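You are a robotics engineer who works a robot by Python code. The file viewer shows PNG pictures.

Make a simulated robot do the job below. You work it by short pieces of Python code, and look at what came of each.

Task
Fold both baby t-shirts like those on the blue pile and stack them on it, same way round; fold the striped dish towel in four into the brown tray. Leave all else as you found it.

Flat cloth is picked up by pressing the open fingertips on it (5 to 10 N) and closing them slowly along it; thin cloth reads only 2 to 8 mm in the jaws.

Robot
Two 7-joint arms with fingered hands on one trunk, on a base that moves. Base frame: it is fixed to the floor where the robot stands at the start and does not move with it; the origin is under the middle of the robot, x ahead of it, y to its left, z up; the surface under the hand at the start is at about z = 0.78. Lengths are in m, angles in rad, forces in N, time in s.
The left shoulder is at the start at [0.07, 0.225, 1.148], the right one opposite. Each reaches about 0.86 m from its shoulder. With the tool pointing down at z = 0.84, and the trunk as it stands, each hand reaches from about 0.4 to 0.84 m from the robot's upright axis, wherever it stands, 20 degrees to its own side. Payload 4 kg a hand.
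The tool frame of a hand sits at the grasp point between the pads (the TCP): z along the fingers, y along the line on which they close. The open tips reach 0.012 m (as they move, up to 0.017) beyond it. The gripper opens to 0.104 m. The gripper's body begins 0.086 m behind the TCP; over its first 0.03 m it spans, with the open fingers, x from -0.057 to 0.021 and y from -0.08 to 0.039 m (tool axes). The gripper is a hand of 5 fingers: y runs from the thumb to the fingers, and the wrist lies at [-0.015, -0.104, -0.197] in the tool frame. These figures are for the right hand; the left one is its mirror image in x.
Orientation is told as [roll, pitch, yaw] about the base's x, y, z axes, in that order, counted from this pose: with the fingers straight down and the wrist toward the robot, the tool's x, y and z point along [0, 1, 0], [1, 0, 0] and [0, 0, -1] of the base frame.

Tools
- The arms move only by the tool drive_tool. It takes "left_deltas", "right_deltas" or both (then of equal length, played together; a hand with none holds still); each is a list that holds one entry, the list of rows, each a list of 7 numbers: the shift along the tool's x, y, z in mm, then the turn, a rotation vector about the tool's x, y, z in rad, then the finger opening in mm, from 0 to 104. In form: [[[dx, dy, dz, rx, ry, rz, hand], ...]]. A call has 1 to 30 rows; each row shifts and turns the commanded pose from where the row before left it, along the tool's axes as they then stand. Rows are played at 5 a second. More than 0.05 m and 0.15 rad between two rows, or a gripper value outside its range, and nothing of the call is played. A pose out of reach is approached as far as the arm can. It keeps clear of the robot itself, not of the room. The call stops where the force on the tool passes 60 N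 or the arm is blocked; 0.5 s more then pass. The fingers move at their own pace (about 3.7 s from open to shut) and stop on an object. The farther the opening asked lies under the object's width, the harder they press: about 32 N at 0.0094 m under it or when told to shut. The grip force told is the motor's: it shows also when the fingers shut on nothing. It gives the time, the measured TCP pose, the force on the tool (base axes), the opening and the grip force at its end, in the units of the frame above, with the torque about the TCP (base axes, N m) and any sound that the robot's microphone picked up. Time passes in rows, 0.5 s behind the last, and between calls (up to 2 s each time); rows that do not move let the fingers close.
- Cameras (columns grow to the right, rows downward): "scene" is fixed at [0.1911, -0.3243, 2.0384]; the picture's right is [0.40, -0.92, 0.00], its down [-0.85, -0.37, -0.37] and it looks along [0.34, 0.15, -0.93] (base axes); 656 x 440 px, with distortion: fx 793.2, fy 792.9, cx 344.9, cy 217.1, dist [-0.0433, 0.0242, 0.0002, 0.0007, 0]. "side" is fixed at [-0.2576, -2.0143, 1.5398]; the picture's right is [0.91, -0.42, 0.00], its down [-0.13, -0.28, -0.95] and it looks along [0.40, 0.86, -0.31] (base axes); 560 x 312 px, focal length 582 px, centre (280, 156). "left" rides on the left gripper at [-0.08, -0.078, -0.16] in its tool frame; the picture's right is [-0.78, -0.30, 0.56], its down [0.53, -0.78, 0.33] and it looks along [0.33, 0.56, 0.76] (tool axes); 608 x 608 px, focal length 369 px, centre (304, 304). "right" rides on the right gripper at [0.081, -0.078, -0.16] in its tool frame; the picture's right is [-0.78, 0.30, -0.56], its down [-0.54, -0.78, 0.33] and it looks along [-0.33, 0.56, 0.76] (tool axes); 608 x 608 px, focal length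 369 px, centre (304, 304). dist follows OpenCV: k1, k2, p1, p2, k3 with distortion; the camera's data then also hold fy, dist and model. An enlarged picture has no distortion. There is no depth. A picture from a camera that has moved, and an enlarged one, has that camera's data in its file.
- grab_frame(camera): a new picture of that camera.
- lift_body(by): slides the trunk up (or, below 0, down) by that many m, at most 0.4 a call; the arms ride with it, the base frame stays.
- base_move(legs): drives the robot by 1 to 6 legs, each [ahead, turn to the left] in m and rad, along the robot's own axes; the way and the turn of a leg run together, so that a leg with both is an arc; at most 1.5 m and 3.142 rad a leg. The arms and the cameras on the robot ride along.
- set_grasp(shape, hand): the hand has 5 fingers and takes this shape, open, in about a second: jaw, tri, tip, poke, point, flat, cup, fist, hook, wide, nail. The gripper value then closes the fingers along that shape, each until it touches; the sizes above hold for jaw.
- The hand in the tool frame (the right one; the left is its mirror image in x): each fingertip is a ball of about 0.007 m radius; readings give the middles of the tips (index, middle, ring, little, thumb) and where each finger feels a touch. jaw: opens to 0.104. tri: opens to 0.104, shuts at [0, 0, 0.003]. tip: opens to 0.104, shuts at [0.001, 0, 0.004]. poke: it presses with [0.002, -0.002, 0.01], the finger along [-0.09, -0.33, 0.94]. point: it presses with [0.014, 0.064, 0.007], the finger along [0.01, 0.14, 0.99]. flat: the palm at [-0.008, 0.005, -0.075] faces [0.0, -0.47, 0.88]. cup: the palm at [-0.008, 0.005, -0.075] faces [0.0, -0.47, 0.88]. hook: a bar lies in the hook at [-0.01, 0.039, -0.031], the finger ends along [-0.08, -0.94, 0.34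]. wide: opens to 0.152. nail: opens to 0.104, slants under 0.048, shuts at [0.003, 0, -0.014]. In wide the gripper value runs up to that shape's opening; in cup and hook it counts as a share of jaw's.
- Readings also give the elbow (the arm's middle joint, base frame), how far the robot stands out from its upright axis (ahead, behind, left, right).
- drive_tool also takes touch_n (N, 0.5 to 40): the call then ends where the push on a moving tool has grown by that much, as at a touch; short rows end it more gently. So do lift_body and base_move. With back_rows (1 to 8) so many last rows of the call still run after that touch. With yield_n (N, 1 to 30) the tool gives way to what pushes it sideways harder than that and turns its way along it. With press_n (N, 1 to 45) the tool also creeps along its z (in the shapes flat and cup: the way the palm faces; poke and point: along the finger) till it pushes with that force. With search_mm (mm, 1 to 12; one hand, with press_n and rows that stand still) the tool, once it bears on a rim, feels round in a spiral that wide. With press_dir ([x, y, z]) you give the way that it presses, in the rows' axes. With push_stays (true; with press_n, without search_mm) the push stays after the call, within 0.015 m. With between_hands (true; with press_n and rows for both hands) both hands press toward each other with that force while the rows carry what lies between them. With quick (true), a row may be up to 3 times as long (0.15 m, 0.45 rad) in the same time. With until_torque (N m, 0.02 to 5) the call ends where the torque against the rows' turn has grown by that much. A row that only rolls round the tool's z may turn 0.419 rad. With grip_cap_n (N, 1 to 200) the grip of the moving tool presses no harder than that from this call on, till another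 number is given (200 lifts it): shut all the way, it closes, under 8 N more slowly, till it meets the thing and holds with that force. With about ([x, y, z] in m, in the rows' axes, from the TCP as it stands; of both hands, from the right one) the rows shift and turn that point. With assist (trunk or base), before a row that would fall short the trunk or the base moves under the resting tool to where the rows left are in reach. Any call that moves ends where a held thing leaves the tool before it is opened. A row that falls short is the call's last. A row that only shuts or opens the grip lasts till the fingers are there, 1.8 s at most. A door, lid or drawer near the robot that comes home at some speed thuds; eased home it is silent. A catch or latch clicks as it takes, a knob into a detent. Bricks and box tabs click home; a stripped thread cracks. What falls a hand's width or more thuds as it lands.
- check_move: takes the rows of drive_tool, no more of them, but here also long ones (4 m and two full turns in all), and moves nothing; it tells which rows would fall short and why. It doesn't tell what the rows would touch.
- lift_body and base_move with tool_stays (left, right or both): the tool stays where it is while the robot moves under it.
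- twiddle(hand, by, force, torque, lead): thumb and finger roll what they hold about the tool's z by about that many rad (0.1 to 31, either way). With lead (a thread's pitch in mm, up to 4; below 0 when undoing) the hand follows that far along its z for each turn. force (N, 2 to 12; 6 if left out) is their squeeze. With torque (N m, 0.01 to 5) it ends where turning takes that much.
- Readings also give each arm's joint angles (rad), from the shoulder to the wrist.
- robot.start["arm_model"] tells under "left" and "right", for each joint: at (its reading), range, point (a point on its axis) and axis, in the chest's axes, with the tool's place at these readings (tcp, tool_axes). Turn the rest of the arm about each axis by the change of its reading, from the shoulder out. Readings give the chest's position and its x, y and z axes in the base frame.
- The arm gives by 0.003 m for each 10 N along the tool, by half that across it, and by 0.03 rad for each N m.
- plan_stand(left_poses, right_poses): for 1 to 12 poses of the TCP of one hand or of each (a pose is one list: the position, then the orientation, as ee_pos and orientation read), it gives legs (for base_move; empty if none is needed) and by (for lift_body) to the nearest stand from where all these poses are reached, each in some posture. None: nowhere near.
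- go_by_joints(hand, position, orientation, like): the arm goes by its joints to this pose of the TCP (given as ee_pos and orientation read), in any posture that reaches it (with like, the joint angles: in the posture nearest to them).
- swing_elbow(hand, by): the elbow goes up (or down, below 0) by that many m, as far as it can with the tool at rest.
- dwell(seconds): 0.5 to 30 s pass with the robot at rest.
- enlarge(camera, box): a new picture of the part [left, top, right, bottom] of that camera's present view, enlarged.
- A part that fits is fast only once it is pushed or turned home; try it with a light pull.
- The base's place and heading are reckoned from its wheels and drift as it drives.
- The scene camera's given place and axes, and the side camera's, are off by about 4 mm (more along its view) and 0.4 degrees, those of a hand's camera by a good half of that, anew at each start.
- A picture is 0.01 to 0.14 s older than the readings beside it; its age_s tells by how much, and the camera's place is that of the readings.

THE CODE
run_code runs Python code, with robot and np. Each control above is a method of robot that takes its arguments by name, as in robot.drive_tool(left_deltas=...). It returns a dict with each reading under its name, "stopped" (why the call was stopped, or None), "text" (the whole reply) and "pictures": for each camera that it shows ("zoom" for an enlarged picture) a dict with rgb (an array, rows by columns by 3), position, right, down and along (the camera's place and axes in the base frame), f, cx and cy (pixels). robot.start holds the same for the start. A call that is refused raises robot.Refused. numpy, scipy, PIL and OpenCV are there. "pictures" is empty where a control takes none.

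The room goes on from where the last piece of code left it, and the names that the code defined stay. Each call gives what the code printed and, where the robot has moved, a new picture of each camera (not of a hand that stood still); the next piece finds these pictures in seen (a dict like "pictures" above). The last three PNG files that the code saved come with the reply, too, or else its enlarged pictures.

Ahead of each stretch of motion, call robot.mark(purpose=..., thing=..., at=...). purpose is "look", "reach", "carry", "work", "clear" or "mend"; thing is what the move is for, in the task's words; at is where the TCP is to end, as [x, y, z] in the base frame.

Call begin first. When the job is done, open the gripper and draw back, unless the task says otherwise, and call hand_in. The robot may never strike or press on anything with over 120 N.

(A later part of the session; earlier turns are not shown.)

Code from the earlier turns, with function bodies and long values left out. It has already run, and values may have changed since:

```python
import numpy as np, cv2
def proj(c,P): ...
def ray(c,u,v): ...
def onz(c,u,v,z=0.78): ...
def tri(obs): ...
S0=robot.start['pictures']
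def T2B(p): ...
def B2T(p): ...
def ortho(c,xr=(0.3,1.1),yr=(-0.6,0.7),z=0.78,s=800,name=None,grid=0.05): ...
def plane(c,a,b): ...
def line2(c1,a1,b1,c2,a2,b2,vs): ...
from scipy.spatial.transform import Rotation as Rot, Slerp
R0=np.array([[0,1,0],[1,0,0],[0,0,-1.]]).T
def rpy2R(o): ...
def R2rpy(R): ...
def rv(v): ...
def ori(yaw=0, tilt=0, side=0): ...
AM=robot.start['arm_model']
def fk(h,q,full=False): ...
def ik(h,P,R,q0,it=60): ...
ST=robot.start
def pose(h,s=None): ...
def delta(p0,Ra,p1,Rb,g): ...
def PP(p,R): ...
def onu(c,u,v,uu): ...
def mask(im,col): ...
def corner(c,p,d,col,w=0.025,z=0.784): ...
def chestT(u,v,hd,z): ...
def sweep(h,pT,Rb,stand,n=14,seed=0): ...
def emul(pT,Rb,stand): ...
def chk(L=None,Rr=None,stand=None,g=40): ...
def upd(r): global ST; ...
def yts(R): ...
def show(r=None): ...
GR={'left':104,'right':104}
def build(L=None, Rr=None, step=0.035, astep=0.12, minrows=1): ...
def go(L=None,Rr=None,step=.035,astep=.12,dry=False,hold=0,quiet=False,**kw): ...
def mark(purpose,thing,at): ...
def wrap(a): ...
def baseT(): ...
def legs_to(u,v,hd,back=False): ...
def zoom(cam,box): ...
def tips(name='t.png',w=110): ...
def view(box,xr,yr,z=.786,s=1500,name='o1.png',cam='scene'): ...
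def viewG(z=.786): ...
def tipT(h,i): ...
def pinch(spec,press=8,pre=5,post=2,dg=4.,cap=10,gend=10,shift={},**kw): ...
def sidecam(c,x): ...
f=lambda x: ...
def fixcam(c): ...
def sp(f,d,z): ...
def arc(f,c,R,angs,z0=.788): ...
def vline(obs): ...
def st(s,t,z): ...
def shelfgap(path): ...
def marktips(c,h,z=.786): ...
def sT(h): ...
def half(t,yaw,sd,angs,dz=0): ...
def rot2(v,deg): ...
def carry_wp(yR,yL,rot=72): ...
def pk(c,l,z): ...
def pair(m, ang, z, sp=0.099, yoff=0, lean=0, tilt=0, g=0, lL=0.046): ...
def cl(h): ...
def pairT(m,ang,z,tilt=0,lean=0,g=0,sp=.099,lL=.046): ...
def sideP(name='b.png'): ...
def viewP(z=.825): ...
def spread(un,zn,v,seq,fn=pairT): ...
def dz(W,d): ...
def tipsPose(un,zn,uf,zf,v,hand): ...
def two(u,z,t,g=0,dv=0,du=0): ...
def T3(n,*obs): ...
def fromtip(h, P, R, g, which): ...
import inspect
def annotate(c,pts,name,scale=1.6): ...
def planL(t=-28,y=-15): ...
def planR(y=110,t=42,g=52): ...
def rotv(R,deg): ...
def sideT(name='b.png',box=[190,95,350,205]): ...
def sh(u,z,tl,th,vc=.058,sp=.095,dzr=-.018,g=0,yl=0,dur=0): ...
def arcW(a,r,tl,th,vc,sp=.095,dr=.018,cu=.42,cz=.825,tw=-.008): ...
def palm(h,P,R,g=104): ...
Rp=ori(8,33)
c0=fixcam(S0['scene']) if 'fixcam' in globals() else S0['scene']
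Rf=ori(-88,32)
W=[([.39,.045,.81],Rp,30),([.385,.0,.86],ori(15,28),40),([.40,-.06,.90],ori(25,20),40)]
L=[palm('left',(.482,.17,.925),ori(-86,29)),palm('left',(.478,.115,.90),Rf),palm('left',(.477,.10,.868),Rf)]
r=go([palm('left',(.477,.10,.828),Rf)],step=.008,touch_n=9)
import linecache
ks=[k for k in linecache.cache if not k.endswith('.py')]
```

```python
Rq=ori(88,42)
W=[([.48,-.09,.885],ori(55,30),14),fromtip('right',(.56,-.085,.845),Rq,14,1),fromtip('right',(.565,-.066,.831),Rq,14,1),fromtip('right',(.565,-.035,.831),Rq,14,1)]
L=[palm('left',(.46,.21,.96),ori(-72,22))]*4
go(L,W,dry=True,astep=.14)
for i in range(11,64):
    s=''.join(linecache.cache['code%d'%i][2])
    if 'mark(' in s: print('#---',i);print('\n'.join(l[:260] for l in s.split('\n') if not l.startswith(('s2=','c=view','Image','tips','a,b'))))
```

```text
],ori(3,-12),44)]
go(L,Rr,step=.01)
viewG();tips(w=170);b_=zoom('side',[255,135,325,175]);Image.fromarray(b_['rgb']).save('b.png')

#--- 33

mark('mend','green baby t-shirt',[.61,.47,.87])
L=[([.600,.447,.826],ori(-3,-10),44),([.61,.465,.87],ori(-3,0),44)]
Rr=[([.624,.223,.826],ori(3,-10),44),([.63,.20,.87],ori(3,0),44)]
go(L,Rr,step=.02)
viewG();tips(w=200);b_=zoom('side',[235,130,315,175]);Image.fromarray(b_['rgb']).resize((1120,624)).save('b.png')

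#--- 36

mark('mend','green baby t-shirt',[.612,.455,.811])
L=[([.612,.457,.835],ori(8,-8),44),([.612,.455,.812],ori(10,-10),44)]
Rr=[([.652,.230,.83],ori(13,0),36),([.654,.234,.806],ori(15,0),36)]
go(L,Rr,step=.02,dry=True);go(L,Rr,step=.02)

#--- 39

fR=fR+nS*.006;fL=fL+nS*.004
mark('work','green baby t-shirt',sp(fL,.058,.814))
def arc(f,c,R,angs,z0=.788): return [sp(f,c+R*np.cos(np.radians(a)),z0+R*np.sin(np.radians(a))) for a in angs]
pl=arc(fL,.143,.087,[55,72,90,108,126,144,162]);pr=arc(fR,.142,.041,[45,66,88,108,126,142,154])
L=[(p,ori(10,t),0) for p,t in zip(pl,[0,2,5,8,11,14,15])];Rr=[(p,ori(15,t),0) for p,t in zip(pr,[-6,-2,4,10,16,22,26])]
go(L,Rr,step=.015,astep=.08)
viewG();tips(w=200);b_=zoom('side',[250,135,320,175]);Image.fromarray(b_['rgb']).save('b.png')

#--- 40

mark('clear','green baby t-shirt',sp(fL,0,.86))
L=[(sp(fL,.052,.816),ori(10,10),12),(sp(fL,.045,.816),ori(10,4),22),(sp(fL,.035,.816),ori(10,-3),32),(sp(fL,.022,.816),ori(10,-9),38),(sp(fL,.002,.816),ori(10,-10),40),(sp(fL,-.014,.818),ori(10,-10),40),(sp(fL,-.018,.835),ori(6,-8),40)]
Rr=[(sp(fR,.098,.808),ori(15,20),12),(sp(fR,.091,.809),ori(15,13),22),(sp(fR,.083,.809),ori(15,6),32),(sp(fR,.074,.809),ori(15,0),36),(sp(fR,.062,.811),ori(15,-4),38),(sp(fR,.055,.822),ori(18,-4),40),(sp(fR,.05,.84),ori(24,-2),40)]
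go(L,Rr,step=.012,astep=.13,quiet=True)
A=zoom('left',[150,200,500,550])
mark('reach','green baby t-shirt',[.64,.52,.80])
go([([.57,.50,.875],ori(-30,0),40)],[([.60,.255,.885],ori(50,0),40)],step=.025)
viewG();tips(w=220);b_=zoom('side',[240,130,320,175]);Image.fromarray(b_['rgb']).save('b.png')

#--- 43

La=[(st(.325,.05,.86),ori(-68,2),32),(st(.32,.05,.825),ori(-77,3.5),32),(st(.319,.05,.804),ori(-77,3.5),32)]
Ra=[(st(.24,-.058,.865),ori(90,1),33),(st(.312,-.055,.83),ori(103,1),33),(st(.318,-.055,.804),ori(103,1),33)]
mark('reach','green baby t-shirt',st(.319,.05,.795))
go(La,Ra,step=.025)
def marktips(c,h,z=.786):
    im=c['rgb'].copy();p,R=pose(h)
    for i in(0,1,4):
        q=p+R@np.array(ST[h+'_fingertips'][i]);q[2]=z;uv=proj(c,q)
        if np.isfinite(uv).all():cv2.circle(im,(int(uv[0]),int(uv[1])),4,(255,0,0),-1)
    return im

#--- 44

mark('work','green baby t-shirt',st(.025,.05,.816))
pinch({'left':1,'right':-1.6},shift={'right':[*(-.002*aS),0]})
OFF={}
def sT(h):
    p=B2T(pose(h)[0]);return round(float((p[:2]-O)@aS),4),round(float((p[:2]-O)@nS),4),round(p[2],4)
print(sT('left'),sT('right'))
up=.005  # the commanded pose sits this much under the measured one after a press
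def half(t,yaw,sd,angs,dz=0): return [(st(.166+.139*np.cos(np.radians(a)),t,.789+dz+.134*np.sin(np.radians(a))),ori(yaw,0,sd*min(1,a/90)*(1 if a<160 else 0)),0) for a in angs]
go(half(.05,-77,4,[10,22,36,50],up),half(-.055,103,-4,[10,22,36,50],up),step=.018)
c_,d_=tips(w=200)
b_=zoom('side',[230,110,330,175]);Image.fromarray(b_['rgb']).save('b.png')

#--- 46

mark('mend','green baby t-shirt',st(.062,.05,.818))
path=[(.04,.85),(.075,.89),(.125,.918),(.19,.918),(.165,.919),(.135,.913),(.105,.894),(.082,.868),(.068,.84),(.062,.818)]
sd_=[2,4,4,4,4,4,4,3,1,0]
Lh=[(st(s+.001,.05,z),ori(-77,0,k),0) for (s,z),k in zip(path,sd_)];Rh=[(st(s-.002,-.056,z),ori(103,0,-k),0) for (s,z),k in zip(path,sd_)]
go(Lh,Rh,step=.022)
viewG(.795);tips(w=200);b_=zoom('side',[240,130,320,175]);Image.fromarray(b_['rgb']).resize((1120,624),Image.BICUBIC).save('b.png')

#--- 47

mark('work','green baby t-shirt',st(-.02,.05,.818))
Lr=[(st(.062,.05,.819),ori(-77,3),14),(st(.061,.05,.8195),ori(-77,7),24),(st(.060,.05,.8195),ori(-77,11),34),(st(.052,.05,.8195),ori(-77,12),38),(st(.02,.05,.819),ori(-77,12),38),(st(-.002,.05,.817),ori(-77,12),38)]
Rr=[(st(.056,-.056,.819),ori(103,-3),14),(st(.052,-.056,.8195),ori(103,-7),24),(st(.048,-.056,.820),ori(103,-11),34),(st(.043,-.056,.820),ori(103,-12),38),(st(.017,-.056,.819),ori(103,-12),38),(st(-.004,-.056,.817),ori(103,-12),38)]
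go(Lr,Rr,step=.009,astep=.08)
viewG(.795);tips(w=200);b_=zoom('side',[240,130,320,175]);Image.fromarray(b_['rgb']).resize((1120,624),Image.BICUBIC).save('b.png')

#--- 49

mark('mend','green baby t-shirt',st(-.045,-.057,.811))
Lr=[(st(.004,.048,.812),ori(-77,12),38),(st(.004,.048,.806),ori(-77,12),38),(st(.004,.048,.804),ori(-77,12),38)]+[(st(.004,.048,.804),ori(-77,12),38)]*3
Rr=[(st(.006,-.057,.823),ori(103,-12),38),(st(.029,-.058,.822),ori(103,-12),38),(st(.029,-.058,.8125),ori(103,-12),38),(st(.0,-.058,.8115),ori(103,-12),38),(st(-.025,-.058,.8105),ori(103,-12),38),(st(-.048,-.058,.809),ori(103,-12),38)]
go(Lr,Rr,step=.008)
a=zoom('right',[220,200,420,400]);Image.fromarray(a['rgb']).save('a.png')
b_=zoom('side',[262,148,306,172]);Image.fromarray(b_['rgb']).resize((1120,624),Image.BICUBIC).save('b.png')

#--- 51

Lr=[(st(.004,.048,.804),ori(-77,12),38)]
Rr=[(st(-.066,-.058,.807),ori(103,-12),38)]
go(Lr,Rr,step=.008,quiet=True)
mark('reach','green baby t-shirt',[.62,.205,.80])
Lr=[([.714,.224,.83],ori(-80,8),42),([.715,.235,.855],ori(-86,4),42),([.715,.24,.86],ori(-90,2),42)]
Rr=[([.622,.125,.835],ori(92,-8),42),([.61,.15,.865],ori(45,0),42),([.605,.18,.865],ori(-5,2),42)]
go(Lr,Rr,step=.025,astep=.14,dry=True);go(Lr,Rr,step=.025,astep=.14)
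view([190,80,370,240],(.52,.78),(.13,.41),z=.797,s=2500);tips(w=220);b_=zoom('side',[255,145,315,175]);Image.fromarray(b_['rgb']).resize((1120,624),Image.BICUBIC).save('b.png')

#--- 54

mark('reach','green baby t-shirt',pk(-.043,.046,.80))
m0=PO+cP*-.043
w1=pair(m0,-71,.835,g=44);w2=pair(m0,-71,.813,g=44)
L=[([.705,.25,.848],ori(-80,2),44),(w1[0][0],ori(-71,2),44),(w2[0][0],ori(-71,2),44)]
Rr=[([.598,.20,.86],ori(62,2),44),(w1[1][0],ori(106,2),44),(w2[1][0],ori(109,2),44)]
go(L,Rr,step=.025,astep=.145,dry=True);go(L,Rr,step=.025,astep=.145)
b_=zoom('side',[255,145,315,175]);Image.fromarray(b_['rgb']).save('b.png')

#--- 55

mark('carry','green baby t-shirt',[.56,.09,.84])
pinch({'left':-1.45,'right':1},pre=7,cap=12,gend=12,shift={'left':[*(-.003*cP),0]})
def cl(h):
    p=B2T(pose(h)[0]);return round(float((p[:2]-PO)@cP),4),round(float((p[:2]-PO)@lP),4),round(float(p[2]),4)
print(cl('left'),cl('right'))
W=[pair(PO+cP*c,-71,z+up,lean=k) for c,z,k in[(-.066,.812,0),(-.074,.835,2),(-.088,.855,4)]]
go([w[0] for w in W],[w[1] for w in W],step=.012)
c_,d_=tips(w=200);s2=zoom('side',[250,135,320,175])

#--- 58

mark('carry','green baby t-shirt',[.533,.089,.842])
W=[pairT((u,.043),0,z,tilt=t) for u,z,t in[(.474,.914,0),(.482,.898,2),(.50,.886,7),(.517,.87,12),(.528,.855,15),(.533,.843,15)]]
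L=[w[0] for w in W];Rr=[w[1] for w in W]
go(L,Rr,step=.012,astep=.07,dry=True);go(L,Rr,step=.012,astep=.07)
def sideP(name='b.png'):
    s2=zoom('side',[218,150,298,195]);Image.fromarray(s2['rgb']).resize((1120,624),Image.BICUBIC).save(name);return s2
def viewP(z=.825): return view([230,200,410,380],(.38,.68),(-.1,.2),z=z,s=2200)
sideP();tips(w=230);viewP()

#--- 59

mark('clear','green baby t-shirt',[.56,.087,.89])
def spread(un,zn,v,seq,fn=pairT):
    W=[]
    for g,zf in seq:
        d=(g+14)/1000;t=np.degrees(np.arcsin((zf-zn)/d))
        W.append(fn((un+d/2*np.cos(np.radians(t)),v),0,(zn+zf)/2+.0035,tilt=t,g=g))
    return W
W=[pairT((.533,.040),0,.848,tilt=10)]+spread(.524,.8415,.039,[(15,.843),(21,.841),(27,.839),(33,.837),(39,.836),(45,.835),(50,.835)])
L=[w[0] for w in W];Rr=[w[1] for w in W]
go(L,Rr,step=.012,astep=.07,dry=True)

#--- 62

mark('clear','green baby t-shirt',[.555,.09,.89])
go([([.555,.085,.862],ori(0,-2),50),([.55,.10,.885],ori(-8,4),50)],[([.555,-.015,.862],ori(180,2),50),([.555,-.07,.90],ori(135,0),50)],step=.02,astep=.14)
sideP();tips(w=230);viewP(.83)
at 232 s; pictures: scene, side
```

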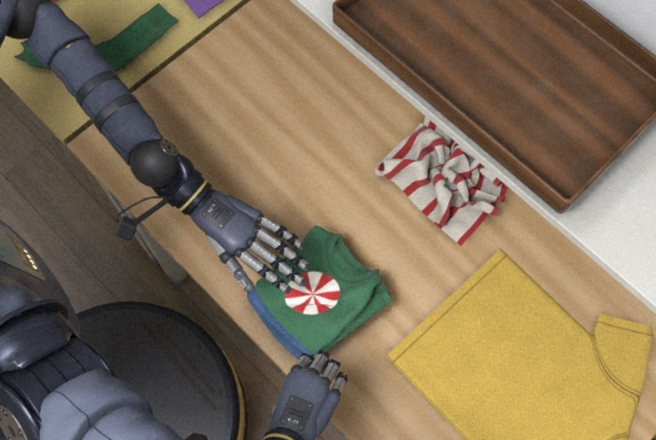

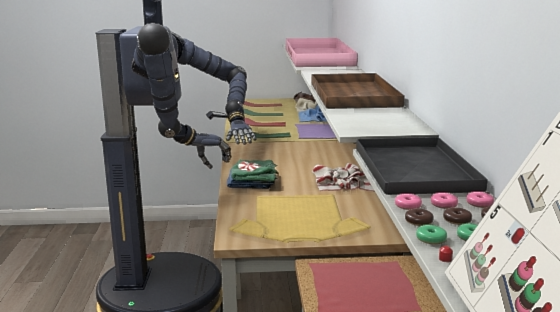

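```python
go(L,W,dry=True,astep=.14)
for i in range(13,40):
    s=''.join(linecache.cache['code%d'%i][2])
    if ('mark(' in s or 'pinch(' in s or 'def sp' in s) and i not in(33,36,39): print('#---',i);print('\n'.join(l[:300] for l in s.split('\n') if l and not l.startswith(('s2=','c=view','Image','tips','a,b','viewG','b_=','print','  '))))
```

```text
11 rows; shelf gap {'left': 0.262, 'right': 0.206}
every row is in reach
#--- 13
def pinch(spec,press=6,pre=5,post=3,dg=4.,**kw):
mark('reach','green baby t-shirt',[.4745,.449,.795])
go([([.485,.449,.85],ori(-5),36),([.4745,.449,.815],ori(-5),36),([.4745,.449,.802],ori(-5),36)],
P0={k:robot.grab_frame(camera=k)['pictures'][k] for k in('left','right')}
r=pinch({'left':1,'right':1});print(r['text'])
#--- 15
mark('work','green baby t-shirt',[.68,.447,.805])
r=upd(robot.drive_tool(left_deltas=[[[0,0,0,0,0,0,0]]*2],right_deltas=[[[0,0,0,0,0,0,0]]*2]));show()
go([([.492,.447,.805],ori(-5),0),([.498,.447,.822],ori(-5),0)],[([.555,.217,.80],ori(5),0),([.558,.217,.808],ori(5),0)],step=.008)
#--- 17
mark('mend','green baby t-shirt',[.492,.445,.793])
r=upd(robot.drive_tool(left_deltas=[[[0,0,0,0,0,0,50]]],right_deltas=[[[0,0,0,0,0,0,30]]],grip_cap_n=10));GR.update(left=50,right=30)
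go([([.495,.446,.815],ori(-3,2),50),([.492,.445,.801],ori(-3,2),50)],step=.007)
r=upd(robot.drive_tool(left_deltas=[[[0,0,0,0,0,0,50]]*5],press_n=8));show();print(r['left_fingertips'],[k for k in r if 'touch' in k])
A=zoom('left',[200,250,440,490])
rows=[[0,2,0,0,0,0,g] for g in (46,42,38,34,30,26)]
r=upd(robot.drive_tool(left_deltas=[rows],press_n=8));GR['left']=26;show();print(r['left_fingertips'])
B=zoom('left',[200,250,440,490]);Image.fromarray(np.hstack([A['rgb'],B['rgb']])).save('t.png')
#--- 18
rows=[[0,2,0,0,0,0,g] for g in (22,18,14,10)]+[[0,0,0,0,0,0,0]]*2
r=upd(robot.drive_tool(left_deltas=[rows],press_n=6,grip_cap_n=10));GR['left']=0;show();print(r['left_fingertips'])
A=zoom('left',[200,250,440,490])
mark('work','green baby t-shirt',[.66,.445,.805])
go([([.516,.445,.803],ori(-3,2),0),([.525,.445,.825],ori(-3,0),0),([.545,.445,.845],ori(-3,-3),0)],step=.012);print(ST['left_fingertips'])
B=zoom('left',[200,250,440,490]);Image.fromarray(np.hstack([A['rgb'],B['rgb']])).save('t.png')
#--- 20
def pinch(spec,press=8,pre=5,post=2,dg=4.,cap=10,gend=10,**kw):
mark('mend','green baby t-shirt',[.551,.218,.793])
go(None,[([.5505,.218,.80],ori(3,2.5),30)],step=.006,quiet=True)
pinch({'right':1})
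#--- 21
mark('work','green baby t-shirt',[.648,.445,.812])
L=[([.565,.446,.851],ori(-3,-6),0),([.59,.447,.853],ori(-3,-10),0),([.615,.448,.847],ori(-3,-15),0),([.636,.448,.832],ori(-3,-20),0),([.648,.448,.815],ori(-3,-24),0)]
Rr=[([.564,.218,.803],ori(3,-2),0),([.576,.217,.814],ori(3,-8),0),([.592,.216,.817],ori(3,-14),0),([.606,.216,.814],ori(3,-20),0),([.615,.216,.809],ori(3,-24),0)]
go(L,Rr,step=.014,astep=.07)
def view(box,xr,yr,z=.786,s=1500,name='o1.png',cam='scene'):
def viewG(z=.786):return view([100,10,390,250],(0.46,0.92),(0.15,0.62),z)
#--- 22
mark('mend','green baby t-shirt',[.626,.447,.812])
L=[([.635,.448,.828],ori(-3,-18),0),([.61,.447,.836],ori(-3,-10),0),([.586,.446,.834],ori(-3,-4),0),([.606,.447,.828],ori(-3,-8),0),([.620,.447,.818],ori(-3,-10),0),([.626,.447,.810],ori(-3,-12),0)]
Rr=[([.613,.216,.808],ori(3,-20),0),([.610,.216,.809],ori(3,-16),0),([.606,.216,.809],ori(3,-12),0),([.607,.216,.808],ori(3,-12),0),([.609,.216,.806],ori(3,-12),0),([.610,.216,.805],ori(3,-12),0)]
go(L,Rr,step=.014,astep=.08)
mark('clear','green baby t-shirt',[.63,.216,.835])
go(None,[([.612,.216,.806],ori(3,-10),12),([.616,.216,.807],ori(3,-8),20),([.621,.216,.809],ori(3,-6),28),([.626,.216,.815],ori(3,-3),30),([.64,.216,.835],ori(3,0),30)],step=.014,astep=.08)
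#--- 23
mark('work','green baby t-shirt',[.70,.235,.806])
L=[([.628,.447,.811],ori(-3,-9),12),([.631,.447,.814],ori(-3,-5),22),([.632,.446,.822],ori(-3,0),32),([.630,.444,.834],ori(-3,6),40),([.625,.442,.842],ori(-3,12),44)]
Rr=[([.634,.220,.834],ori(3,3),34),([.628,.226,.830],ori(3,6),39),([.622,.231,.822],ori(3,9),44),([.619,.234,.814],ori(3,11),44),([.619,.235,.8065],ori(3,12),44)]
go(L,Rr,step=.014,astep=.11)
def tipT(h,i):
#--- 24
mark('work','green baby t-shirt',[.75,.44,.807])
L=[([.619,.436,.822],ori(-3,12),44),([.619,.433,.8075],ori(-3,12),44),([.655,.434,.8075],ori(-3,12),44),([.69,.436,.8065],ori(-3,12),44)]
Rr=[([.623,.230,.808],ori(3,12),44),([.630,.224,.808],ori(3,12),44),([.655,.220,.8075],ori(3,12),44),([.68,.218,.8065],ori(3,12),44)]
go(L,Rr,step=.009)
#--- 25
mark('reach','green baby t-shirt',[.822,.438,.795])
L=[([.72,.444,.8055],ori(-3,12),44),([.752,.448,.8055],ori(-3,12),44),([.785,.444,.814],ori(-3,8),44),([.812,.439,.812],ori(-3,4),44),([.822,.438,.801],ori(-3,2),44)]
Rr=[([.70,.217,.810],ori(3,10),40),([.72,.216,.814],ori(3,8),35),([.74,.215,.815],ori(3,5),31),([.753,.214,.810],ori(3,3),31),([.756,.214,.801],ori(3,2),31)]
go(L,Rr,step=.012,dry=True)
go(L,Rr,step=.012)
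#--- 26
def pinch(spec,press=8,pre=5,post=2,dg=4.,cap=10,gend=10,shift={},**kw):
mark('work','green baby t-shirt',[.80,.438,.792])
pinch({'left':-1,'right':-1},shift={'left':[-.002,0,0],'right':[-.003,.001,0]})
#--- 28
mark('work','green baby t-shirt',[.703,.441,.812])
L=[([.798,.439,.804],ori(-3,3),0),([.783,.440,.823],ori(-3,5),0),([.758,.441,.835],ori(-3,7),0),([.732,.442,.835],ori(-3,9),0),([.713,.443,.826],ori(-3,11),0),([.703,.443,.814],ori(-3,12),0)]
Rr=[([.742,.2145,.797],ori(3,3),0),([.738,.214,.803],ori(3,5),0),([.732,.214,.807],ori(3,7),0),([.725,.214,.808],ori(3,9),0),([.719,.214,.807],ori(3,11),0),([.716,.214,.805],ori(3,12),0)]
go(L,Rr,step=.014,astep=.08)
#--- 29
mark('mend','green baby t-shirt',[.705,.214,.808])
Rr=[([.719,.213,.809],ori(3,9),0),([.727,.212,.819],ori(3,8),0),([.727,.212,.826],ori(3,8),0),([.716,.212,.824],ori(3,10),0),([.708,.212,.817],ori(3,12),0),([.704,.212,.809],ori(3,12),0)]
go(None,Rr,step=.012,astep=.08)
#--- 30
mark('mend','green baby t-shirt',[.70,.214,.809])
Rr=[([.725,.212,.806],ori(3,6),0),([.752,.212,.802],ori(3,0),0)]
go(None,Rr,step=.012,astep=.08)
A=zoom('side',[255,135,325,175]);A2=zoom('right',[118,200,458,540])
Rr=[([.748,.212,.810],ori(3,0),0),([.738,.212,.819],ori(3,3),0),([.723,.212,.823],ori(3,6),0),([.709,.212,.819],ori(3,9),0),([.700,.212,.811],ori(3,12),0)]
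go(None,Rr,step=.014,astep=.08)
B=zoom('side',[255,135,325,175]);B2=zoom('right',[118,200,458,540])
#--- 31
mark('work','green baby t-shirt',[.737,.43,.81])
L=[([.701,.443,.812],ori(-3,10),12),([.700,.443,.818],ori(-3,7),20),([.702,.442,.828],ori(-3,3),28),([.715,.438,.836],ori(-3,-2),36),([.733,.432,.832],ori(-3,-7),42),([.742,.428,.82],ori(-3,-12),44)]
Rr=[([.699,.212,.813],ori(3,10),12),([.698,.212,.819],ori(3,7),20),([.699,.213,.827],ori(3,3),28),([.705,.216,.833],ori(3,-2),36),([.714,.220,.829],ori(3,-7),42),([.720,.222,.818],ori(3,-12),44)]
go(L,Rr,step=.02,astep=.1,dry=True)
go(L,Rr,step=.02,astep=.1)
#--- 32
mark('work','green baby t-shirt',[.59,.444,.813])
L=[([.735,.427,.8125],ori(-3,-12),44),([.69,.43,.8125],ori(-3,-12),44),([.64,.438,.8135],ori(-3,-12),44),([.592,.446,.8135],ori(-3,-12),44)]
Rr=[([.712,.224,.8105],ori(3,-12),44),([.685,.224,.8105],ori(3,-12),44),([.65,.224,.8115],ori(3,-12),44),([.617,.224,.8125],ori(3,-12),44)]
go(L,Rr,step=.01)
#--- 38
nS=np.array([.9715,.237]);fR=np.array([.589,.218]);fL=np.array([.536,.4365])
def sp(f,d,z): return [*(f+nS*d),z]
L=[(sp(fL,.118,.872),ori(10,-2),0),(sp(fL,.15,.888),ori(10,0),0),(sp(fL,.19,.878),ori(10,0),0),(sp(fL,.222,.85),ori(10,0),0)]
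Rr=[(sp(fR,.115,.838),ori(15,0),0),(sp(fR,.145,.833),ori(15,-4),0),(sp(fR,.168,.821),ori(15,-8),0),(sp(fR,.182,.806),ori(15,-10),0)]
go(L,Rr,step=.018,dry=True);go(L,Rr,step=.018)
at 232 s; pictures: scene, side
```

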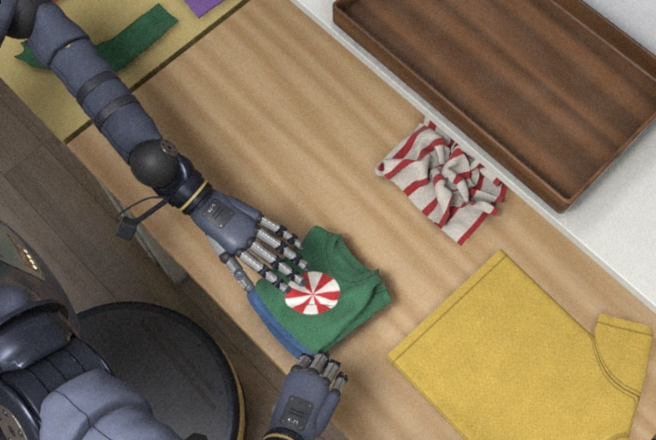

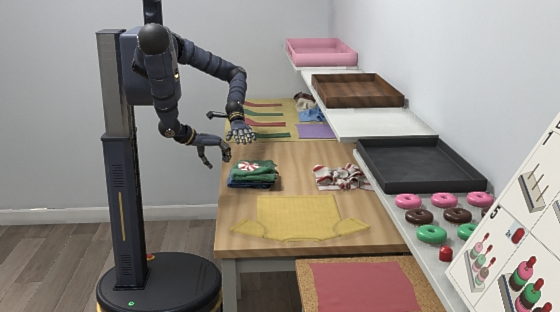

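```python
W=[([.48,-.09,.885],ori(55,30),14),fromtip('right',(.558,-.088,.845),Rq,14,1),fromtip('right',(.563,-.066,.831),Rq,14,1)]
L=[palm('left',(.465,.18,.95),ori(-76,24)),palm('left',(.46,.21,.96),ori(-72,22)),palm('left',(.46,.21,.96),ori(-72,22))]
mark('work','green t-shirt: tuck the hem flap in',fromtip('right',(.563,-.035,.831),Rq,14,1)[0])
go(L,W,astep=.14,quiet=True)
go(None,[fromtip('right',(.563,-.033,.831),Rq,14,1)],step=.008)
print([tipT('right',i).round(3) for i in range(5)])
s2=sideT('b.png',[205,145,305,200]);c=viewP(.83)
```

```text
t 236.8 stopped: None
  left [0.4598 0.1847 0.889 ] [-72.1  22.    0.1] F [-1.4 -0.   0.1] grip 0.0 0.1 elb [0.44 0.66 1.08] q [ 1.04  0.58 -1.73  2.15  0.27 -0.58  0.82]
  right [ 0.5615 -0.0463  0.8248] [88.1 41.9  0. ] F [ 1.8 -2.7  1.4] grip 0.0135 0.0 elb [ 0.3  -0.19  1.04] q [ 0.53  0.85 -0.74  0.88 -0.68  1.61  1.13]
  base [0.108 0.277] -0.022 chest z 1.2272
[array([ 0.556, -0.033,  0.831]), array([ 0.573, -0.033,  0.831]), array([ 0.59 , -0.036,  0.834]), array([ 0.605, -0.043,  0.844]), array([ 0.562, -0.055,  0.813])]
at 237 s; pictures: scene, right, left, side, b.png, o1.png
```

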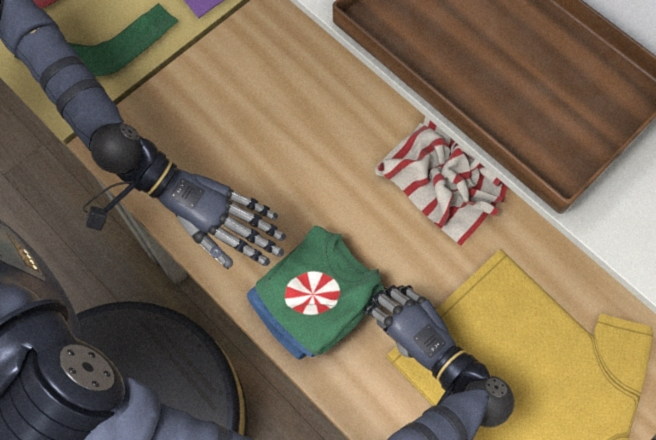

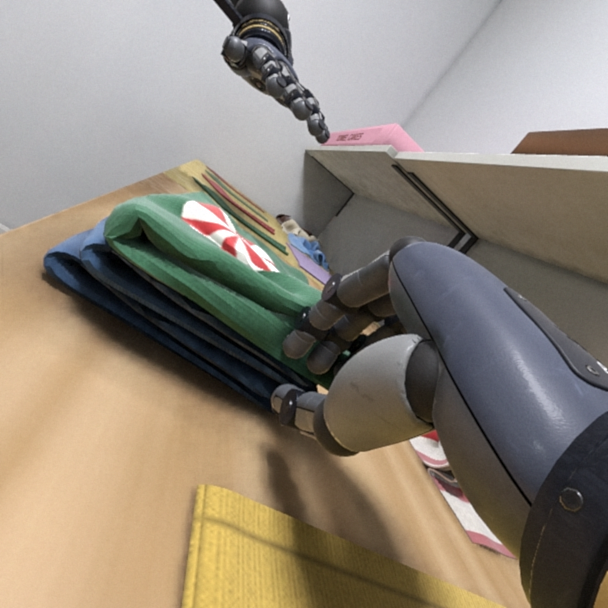

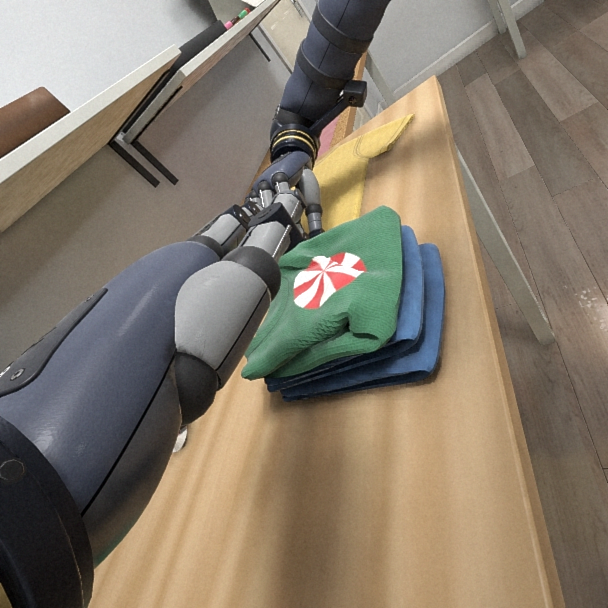

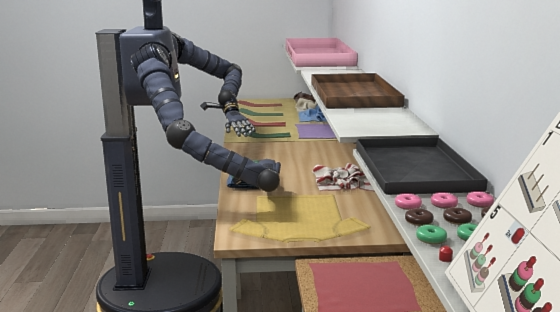

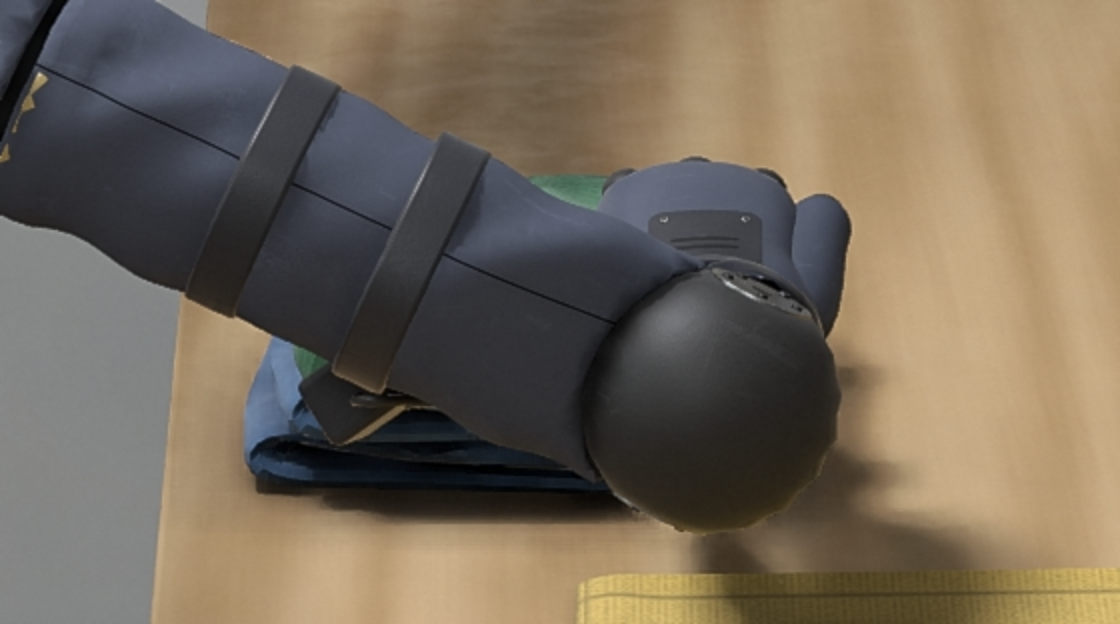

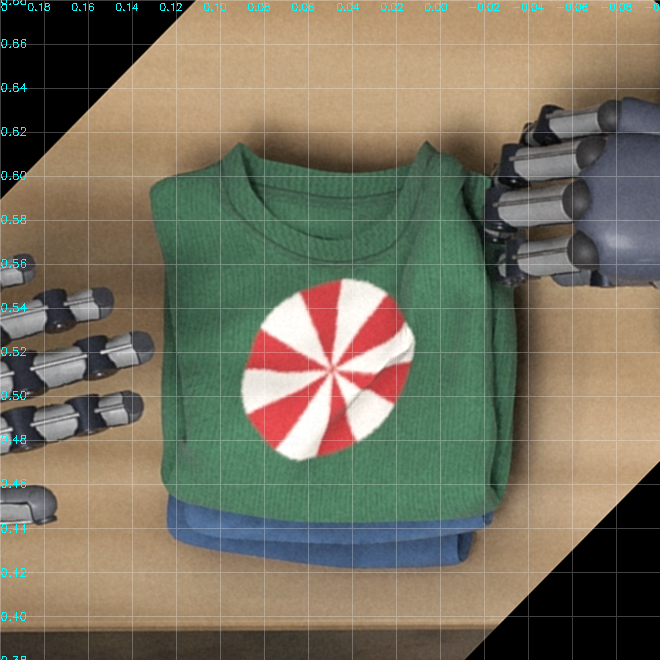

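```python
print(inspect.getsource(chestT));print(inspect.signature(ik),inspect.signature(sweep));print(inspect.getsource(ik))
stand=(.11,-.19,0)
Rr=[([.47,-.34,.92],ori(88,5)),([.475,-.34,.795],ori(90,2)),([.58,-.34,.90],ori(90,2,0)),([.70,-.34,.815],ori(90,2,20)),([.845,-.35,.795],ori(90,2,-25)),([.73,-.35,.89],ori(90,2,-25)),([.62,-.35,.815],ori(90,2,-25)),([.71,-.41,.80],ori(90,2))]
print(chk(None,Rr,stand))
Rr=[([.47,-.34,.92],ori(88,5)),([.71,-.41,.80],ori(90,2)),([.66,-.2,.95],ori(80,2)),([.62,-.1,1.13],ori(40,2)),([.62,-.005,1.13],ori(0,2)),([.41,-.005,.99],ori(0,0)),([.58,-.005,.87],ori(0,0))]
print(chk(None,Rr,stand))
print(B2T(ori(90,2,20)@np.array([0,0,1.])),B2T(ori(-90,2,20)@np.array([0,0,1.])))
```

```text
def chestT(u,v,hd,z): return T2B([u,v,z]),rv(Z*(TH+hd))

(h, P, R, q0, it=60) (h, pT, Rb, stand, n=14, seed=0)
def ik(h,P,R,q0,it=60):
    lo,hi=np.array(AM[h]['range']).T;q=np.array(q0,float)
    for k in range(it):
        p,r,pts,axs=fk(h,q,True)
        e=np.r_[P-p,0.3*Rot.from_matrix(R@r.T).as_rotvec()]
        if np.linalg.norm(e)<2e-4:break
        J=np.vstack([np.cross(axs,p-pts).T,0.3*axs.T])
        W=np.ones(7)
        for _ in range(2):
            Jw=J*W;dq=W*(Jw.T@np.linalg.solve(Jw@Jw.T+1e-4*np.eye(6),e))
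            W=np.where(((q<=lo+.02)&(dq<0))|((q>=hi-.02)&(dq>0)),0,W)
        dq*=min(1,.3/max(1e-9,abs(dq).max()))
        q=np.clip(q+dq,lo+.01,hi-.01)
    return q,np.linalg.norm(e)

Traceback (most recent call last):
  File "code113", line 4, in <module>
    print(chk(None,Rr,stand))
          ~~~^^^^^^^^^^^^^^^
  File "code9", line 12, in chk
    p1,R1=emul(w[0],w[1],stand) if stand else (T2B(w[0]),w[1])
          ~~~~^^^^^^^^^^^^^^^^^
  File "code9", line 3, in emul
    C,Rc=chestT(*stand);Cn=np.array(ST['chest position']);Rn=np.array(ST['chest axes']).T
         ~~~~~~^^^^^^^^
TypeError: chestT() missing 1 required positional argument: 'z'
at 237 s; pictures: none, as the robot has not moved
```

```python
stand=(.11,-.19,0,1.227)
print(B2T(ori(90,2,20)@np.array([0,0,1.])),B2T(ori(-90,2,20)@np.array([0,0,1.])))
Rr=[([.47,-.34,.92],ori(88,5)),([.475,-.34,.795],ori(90,2)),([.58,-.34,.90],ori(90,2,0)),([.70,-.34,.815],ori(90,2,20)),([.845,-.35,.795],ori(90,2,-25)),([.73,-.35,.89],ori(90,2,-25)),([.62,-.35,.815],ori(90,2,-25)),([.71,-.41,.80],ori(90,2))]
print(chk(None,Rr,stand))
Rr=[([.47,-.34,.92],ori(88,5)),([.71,-.41,.80],ori(90,2)),([.66,-.2,.95],ori(80,2)),([.62,-.1,1.13],ori(40,2)),([.62,-.005,1.13],ori(0,2)),([.41,-.005,.99],ori(0,0)),([.58,-.005,.87],ori(0,0))]
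print(chk(None,Rr,stand))
```

```text
[-0.34202014  0.0327948  -0.93912019] [ 0.34202014 -0.0327948  -0.93912019]
right hand would fall short: row 4, 5 (row 4: the arm is stretched; short by 0.006 m and 0.017 rad; another posture of the arm reaches the last pose; with assist the robot looks for a place from which the rows are in reach)
right hand would fall short: row 4, 5, 6, 7 (row 4: joint 3, 7 at its end (1 is at the shoulder); short by 0.009 m and 0.052 rad; the last pose is in reach with the trunk moved by -0.05 m; with assist the robot looks for a place from which the rows are in reach)
at 237 s; pictures: scene, side
```

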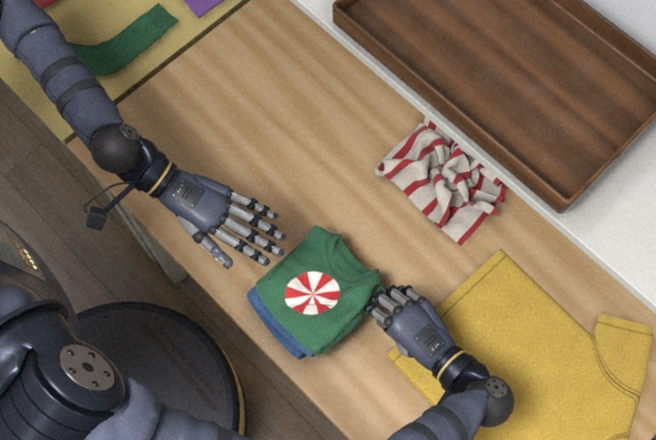

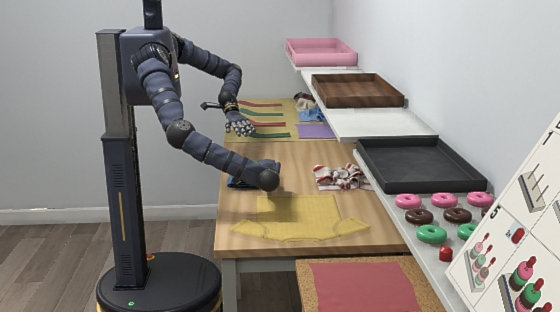

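```python
Cn=np.array(ST['chest position']);Rn=np.array(ST['chest axes']).T
def toChest(pT,Rb): return Rn.T@(T2B(pT)-Cn),Rn.T@Rb
def fromChest(p): return B2T(Cn+Rn@p)
qa,e=ik('right',*toChest([.52,-.10,.92],ori(70,30)),ST['right_joint angles']);print(qa.round(2),e)
qb,e=ik('right',*toChest([.55,.11,.93],ori(0,2)),AM['right']['at']);print(qb.round(2),e)
for s in np.linspace(0,1,11):
    p,r_,pts,axs=fk('right',qa+(qb-qa)*s,True)
    print(round(s,1),fromChest(p).round(3),'wrist',fromChest(pts[5]).round(3),'elbow',fromChest(pts[3]).round(2),'z',B2T(Rn@r_[:,2]).round(2))
```

```text
[ 0.09  1.44 -0.54  1.56 -0.37  1.06  1.26] 1.1480421191092472e-06
[-1.14  2.51  0.65  2.34  0.56 -1.06  2.08] 3.084162180674467e-05
0.0 [ 0.52 -0.1   0.92] wrist [ 0.469 -0.283  1.039] elbow [ 0.19 -0.28  1.18] z [ 0.17  0.47 -0.87]
0.1 [ 0.549 -0.117  0.946] wrist [ 0.465 -0.281  1.074] elbow [ 0.19 -0.28  1.21] z [ 0.24  0.39 -0.89]
0.2 [ 0.577 -0.125  0.972] wrist [ 0.468 -0.267  1.106] elbow [ 0.19 -0.28  1.24] z [ 0.29  0.31 -0.91]
0.3 [ 0.603 -0.122  0.993] wrist [ 0.476 -0.242  1.133] elbow [ 0.2  -0.27  1.28] z [ 0.31  0.24 -0.92]
0.4 [ 0.625 -0.107  1.007] wrist [ 0.487 -0.207  1.152] elbow [ 0.22 -0.27  1.31] z [ 0.31  0.19 -0.93]
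0.5 [ 0.641 -0.082  1.012] wrist [ 0.497 -0.164  1.162] elbow [ 0.25 -0.25  1.33] z [ 0.3   0.15 -0.94]
0.6 [ 0.647 -0.047  1.007] wrist [ 0.503 -0.114  1.164] elbow [ 0.28 -0.24  1.35] z [ 0.27  0.12 -0.96]
0.7 [ 0.643 -0.008  0.992] wrist [ 0.502 -0.06   1.158] elbow [ 0.32 -0.22  1.35] z [ 0.23  0.09 -0.97]
0.8 [0.625 0.034 0.972] wrist [ 0.491 -0.005  1.147] elbow [ 0.36 -0.19  1.35] z [ 0.17  0.06 -0.98]
0.9 [0.593 0.074 0.95 ] wrist [0.47  0.047 1.134] elbow [ 0.39 -0.17  1.34] z [ 0.1   0.03 -0.99]
1.0 [0.55 0.11 0.93] wrist [0.439 0.095 1.124] elbow [ 0.43 -0.14  1.33] z [ 0.03 -0.   -1.  ]
at 237 s; pictures: none, as the robot has not moved
```

```python
for tgt,seed in((([.58,.10,.93],ori(0,2)),[1.6,1.0,-1.6,2.2,1.5,-1.2,0]),(([.58,.10,.93],ori(0,2)),[.8,1.3,-.9,2.0,1.5,-1.0,0.3])):
    qb,e=ik('right',*toChest(*tgt),seed);print(qb.round(2),e)
    for s in np.linspace(0,1,6):
        p,r_,pts,axs=fk('right',qa+(qb-qa)*s,True)
        print(round(s,1),fromChest(p).round(3),'wrist',fromChest(pts[5]).round(3),'elbow',fromChest(pts[3]).round(2),'z',B2T(Rn@r_[:,2]).round(2),'y',B2T(Rn@r_[:,1]).round(2))
```

```text
[ 1.3   0.94 -1.65  2.25  0.57 -1.31  1.45] 0.0001148158849969597
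0.0 [ 0.52 -0.1   0.92] wrist [ 0.469 -0.283  1.039] elbow [ 0.19 -0.28  1.18] z [ 0.17  0.47 -0.87] y [0.3  0.81 0.5 ]
0.2 [ 0.607 -0.036  0.939] wrist [ 0.491 -0.205  1.028] elbow [ 0.21 -0.27  1.15] z [ 0.37  0.5  -0.78] y [0.51 0.59 0.62]
0.4 [0.661 0.02  0.954] wrist [ 0.509 -0.121  1.037] elbow [ 0.25 -0.26  1.13] z [ 0.44  0.47 -0.76] y [0.7  0.34 0.62]
0.6 [0.674 0.072 0.953] wrist [ 0.513 -0.039  1.061] elbow [ 0.29 -0.24  1.13] z [ 0.39  0.41 -0.83] y [0.86 0.16 0.48]
0.8 [0.643 0.107 0.939] wrist [0.499 0.032 1.093] elbow [ 0.33 -0.23  1.14] z [ 0.23  0.28 -0.93] y [0.96 0.06 0.25]
1.0 [0.58 0.1  0.93] wrist [0.469 0.085 1.124] elbow [ 0.37 -0.21  1.17] z [ 0.03  0.   -1.  ] y [1.   0.   0.03]
[ 0.81  0.87 -1.09  2.25  0.49 -1.48  1.17] 6.695194277891725e-05
0.0 [ 0.52 -0.1   0.92] wrist [ 0.469 -0.283  1.039] elbow [ 0.19 -0.28  1.18] z [ 0.17  0.47 -0.87] y [0.3  0.81 0.5 ]
0.2 [ 0.614 -0.046  0.937] wrist [ 0.488 -0.208  1.026] elbow [ 0.21 -0.27  1.14] z [ 0.43  0.45 -0.78] y [0.5  0.6  0.62]
0.4 [ 0.672 -0.007  0.95 ] wrist [ 0.502 -0.128  1.032] elbow [ 0.23 -0.25  1.11] z [ 0.54  0.37 -0.76] y [0.68 0.35 0.65]
0.6 [0.685 0.033 0.947] wrist [ 0.506 -0.049  1.054] elbow [ 0.26 -0.24  1.09] z [ 0.48  0.28 -0.83] y [0.84 0.13 0.53]
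0.8 [0.651 0.075 0.935] wrist [0.495 0.023 1.086] elbow [ 0.3  -0.22  1.08] z [ 0.29  0.18 -0.94] y [0.95 0.02 0.3 ]
1.0 [0.58 0.1  0.93] wrist [0.469 0.085 1.123] elbow [ 0.34 -0.19  1.08] z [ 0.03  0.   -1.  ] y [ 1.   -0.    0.04]
at 237 s; pictures: none, as the robot has not moved
```

```python
def R2rpy(R):
    return [float(x) for x in Rot.from_matrix(R@R0.T).as_euler('xyz')]
p,R=pose('right');print(R2rpy(R),ST['right_orientation'])
assert np.allclose(R2rpy(R),ST['right_orientation'],atol=.01)
mark('clear','green t-shirt',[.52,-.10,.92])
r=upd(robot.set_grasp(shape='jaw',hand='left'));GR['left']=104
go([([.47,.22,.905],ori(-58,17),30),([.58,.345,.93],ori(0,2),30)],[([.558,-.075,.84],Rq,30),([.52,-.10,.92],ori(70,30),44)],step=.04,astep=.145,quiet=True)
mark('reach','yellow t-shirt',[.58,.10,.93])
r=upd(robot.go_by_joints(hand='right',position=[float(x) for x in T2B([.58,.10,.93])],orientation=R2rpy(ori(0,2)),like=[1.3,.94,-1.65,2.25,.57,-1.31,1.45]));show()
print(ST['stands out']);print(legs_to(.11,-.19,0))
s2=sideT('b.png',[205,145,305,200]);c=viewP(.83)
```

```text
[0.0, -0.731, 1.1550000000000002] [0.0, -0.731, 1.155]
t 244.3 stopped: None
  left [0.5793 0.3451 0.9304] [0.1 1.9 0.4] F [-1.4  0.2 -0.4] grip 0.0297 0.1 elb [0.44 0.67 1.09] q [ 1.04  0.6  -1.37  2.18  0.47 -1.66  1.44]
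  right [0.5795 0.1002 0.93  ] [-0.1  2.   0.2] F [ 0.7 -2.8  0.9] grip 0.0406 0.0 elb [ 0.37 -0.21  1.16] q [ 1.25  0.94 -1.59  2.25  0.57 -1.33  1.43]
  base [0.108 0.277] -0.022 chest z 1.2269
[0.54, 0.27, 0.46, 0.54]
[[0, -1.5447836113343185], [0.4672972919088292, 0], [0, 1.5667836113343183]]
at 244 s; pictures: scene, right, left, side, b.png, o1.png
```

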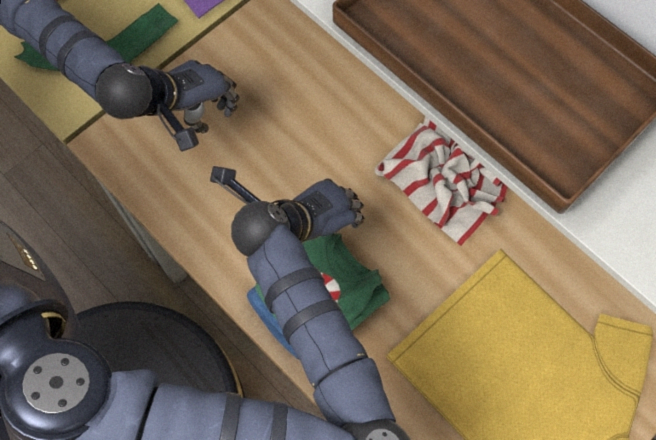

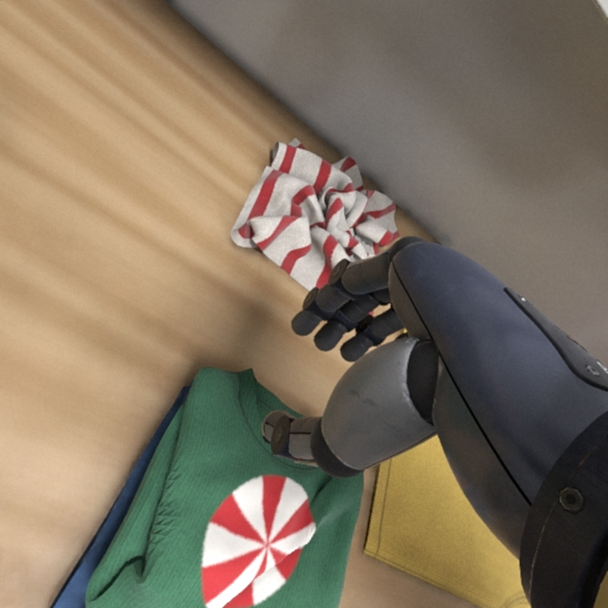

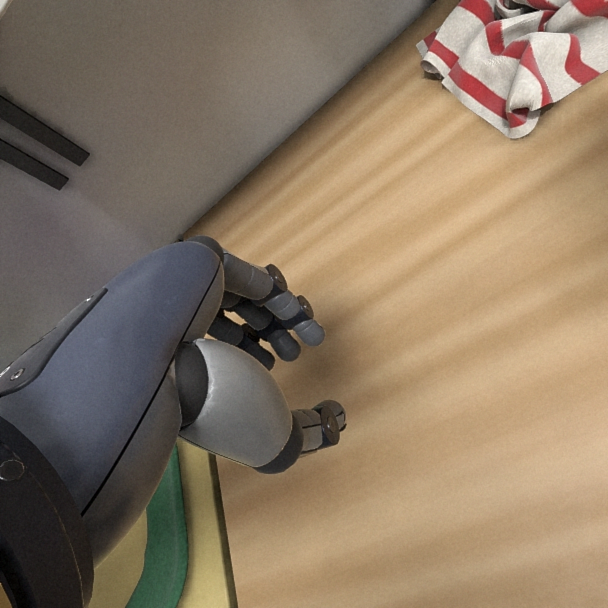

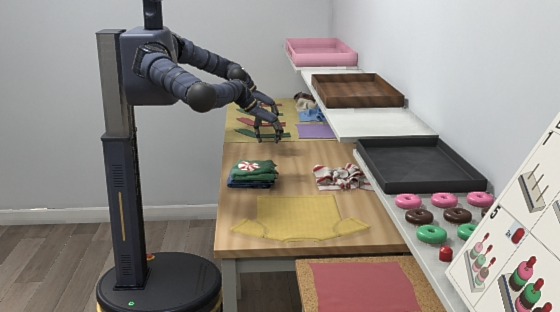

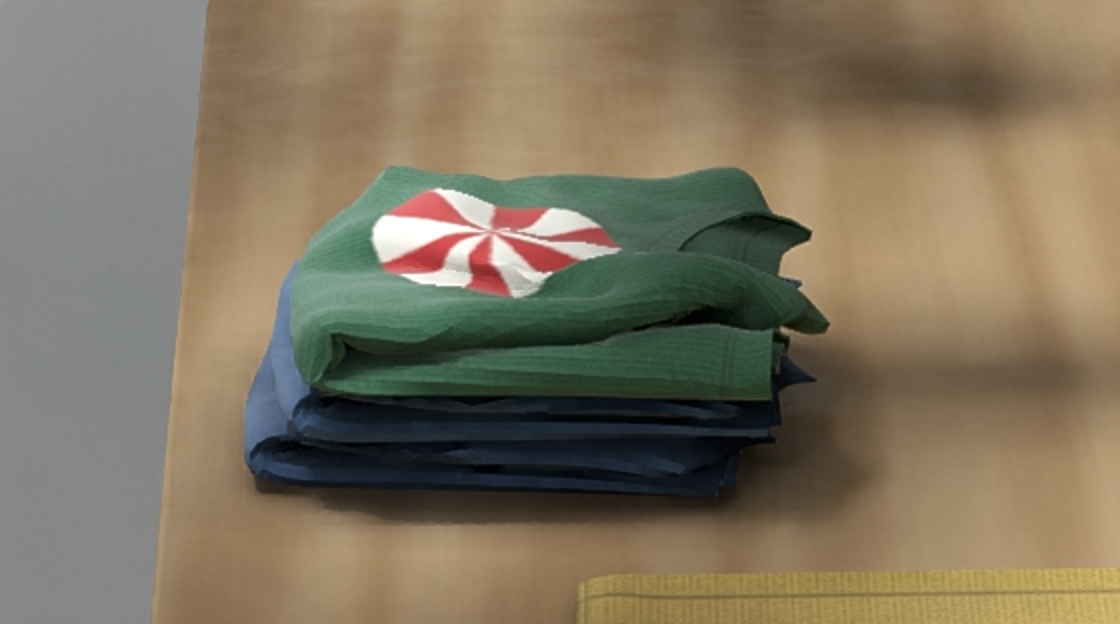

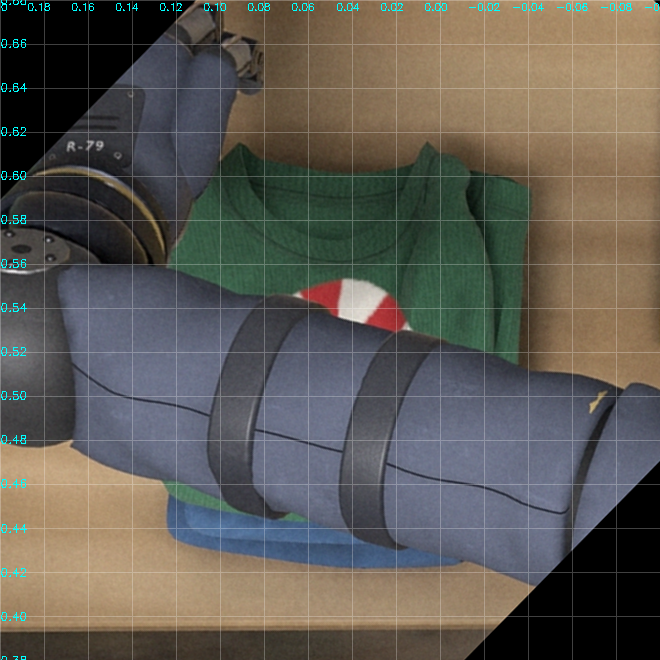

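```python
mark('reach','yellow t-shirt',[.58,-.36,.93])
r=upd(robot.base_move(legs=legs_to(.11,-.19,0)));show();print(r['text'][-300:])
def viewY(z=.786,name='o1.png'): return view([380,230,656,440],(.42,.90),(-.50,-.05),z=z,s=1600,name=name)
c=viewY()
gl=robot.grab_frame(camera='left')['pictures']['left'];gr=robot.grab_frame(camera='right')['pictures']['right']
ortho(gl,(.42,.90),(-.50,-.05),z=.786,s=1600,name='a.png',grid=.02);ortho(gr,(.42,.90),(-.50,-.05),z=.786,s=1600,name='c.png',grid=.02);
```

```text
t 254.7 stopped: None
  left [ 0.5935 -0.1227  0.9299] [-0.4  1.8  0.4] F [-0.5  0.1 -0.4] grip 0.0297 0.1 elb [0.45 0.2  1.09] q [ 1.04  0.6  -1.37  2.18  0.46 -1.66  1.44]
  right [ 0.592  -0.3684  0.9294] [-0.5  1.8 -0.1] F [-1.6 -1.8  1. ] grip 0.0406 0.1 elb [ 0.38 -0.67  1.16] q [ 1.25  0.94 -1.59  2.25  0.57 -1.34  1.43]
  base [ 0.125 -0.19 ] -0.032 chest z 1.2269
 1.426]
right_elbow: [0.102, -0.767, 1.159]
trunk travel left (down, up): [-0.722, 0.218]
robot x, y, heading: [0.0449, -0.2224, -0.414]
stands out: [0.54, 0.27, 0.46, 0.54]
chest position: [0.046, -0.2199, 1.2269]
chest axes: [[0.9161, -0.401, -0.0001], [0.401, 0.9161, 0.0003], [0.0, -0.0003, 1.0]]
at 255 s; pictures: scene, right, left, side, o1.png, a.png, c.png
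```

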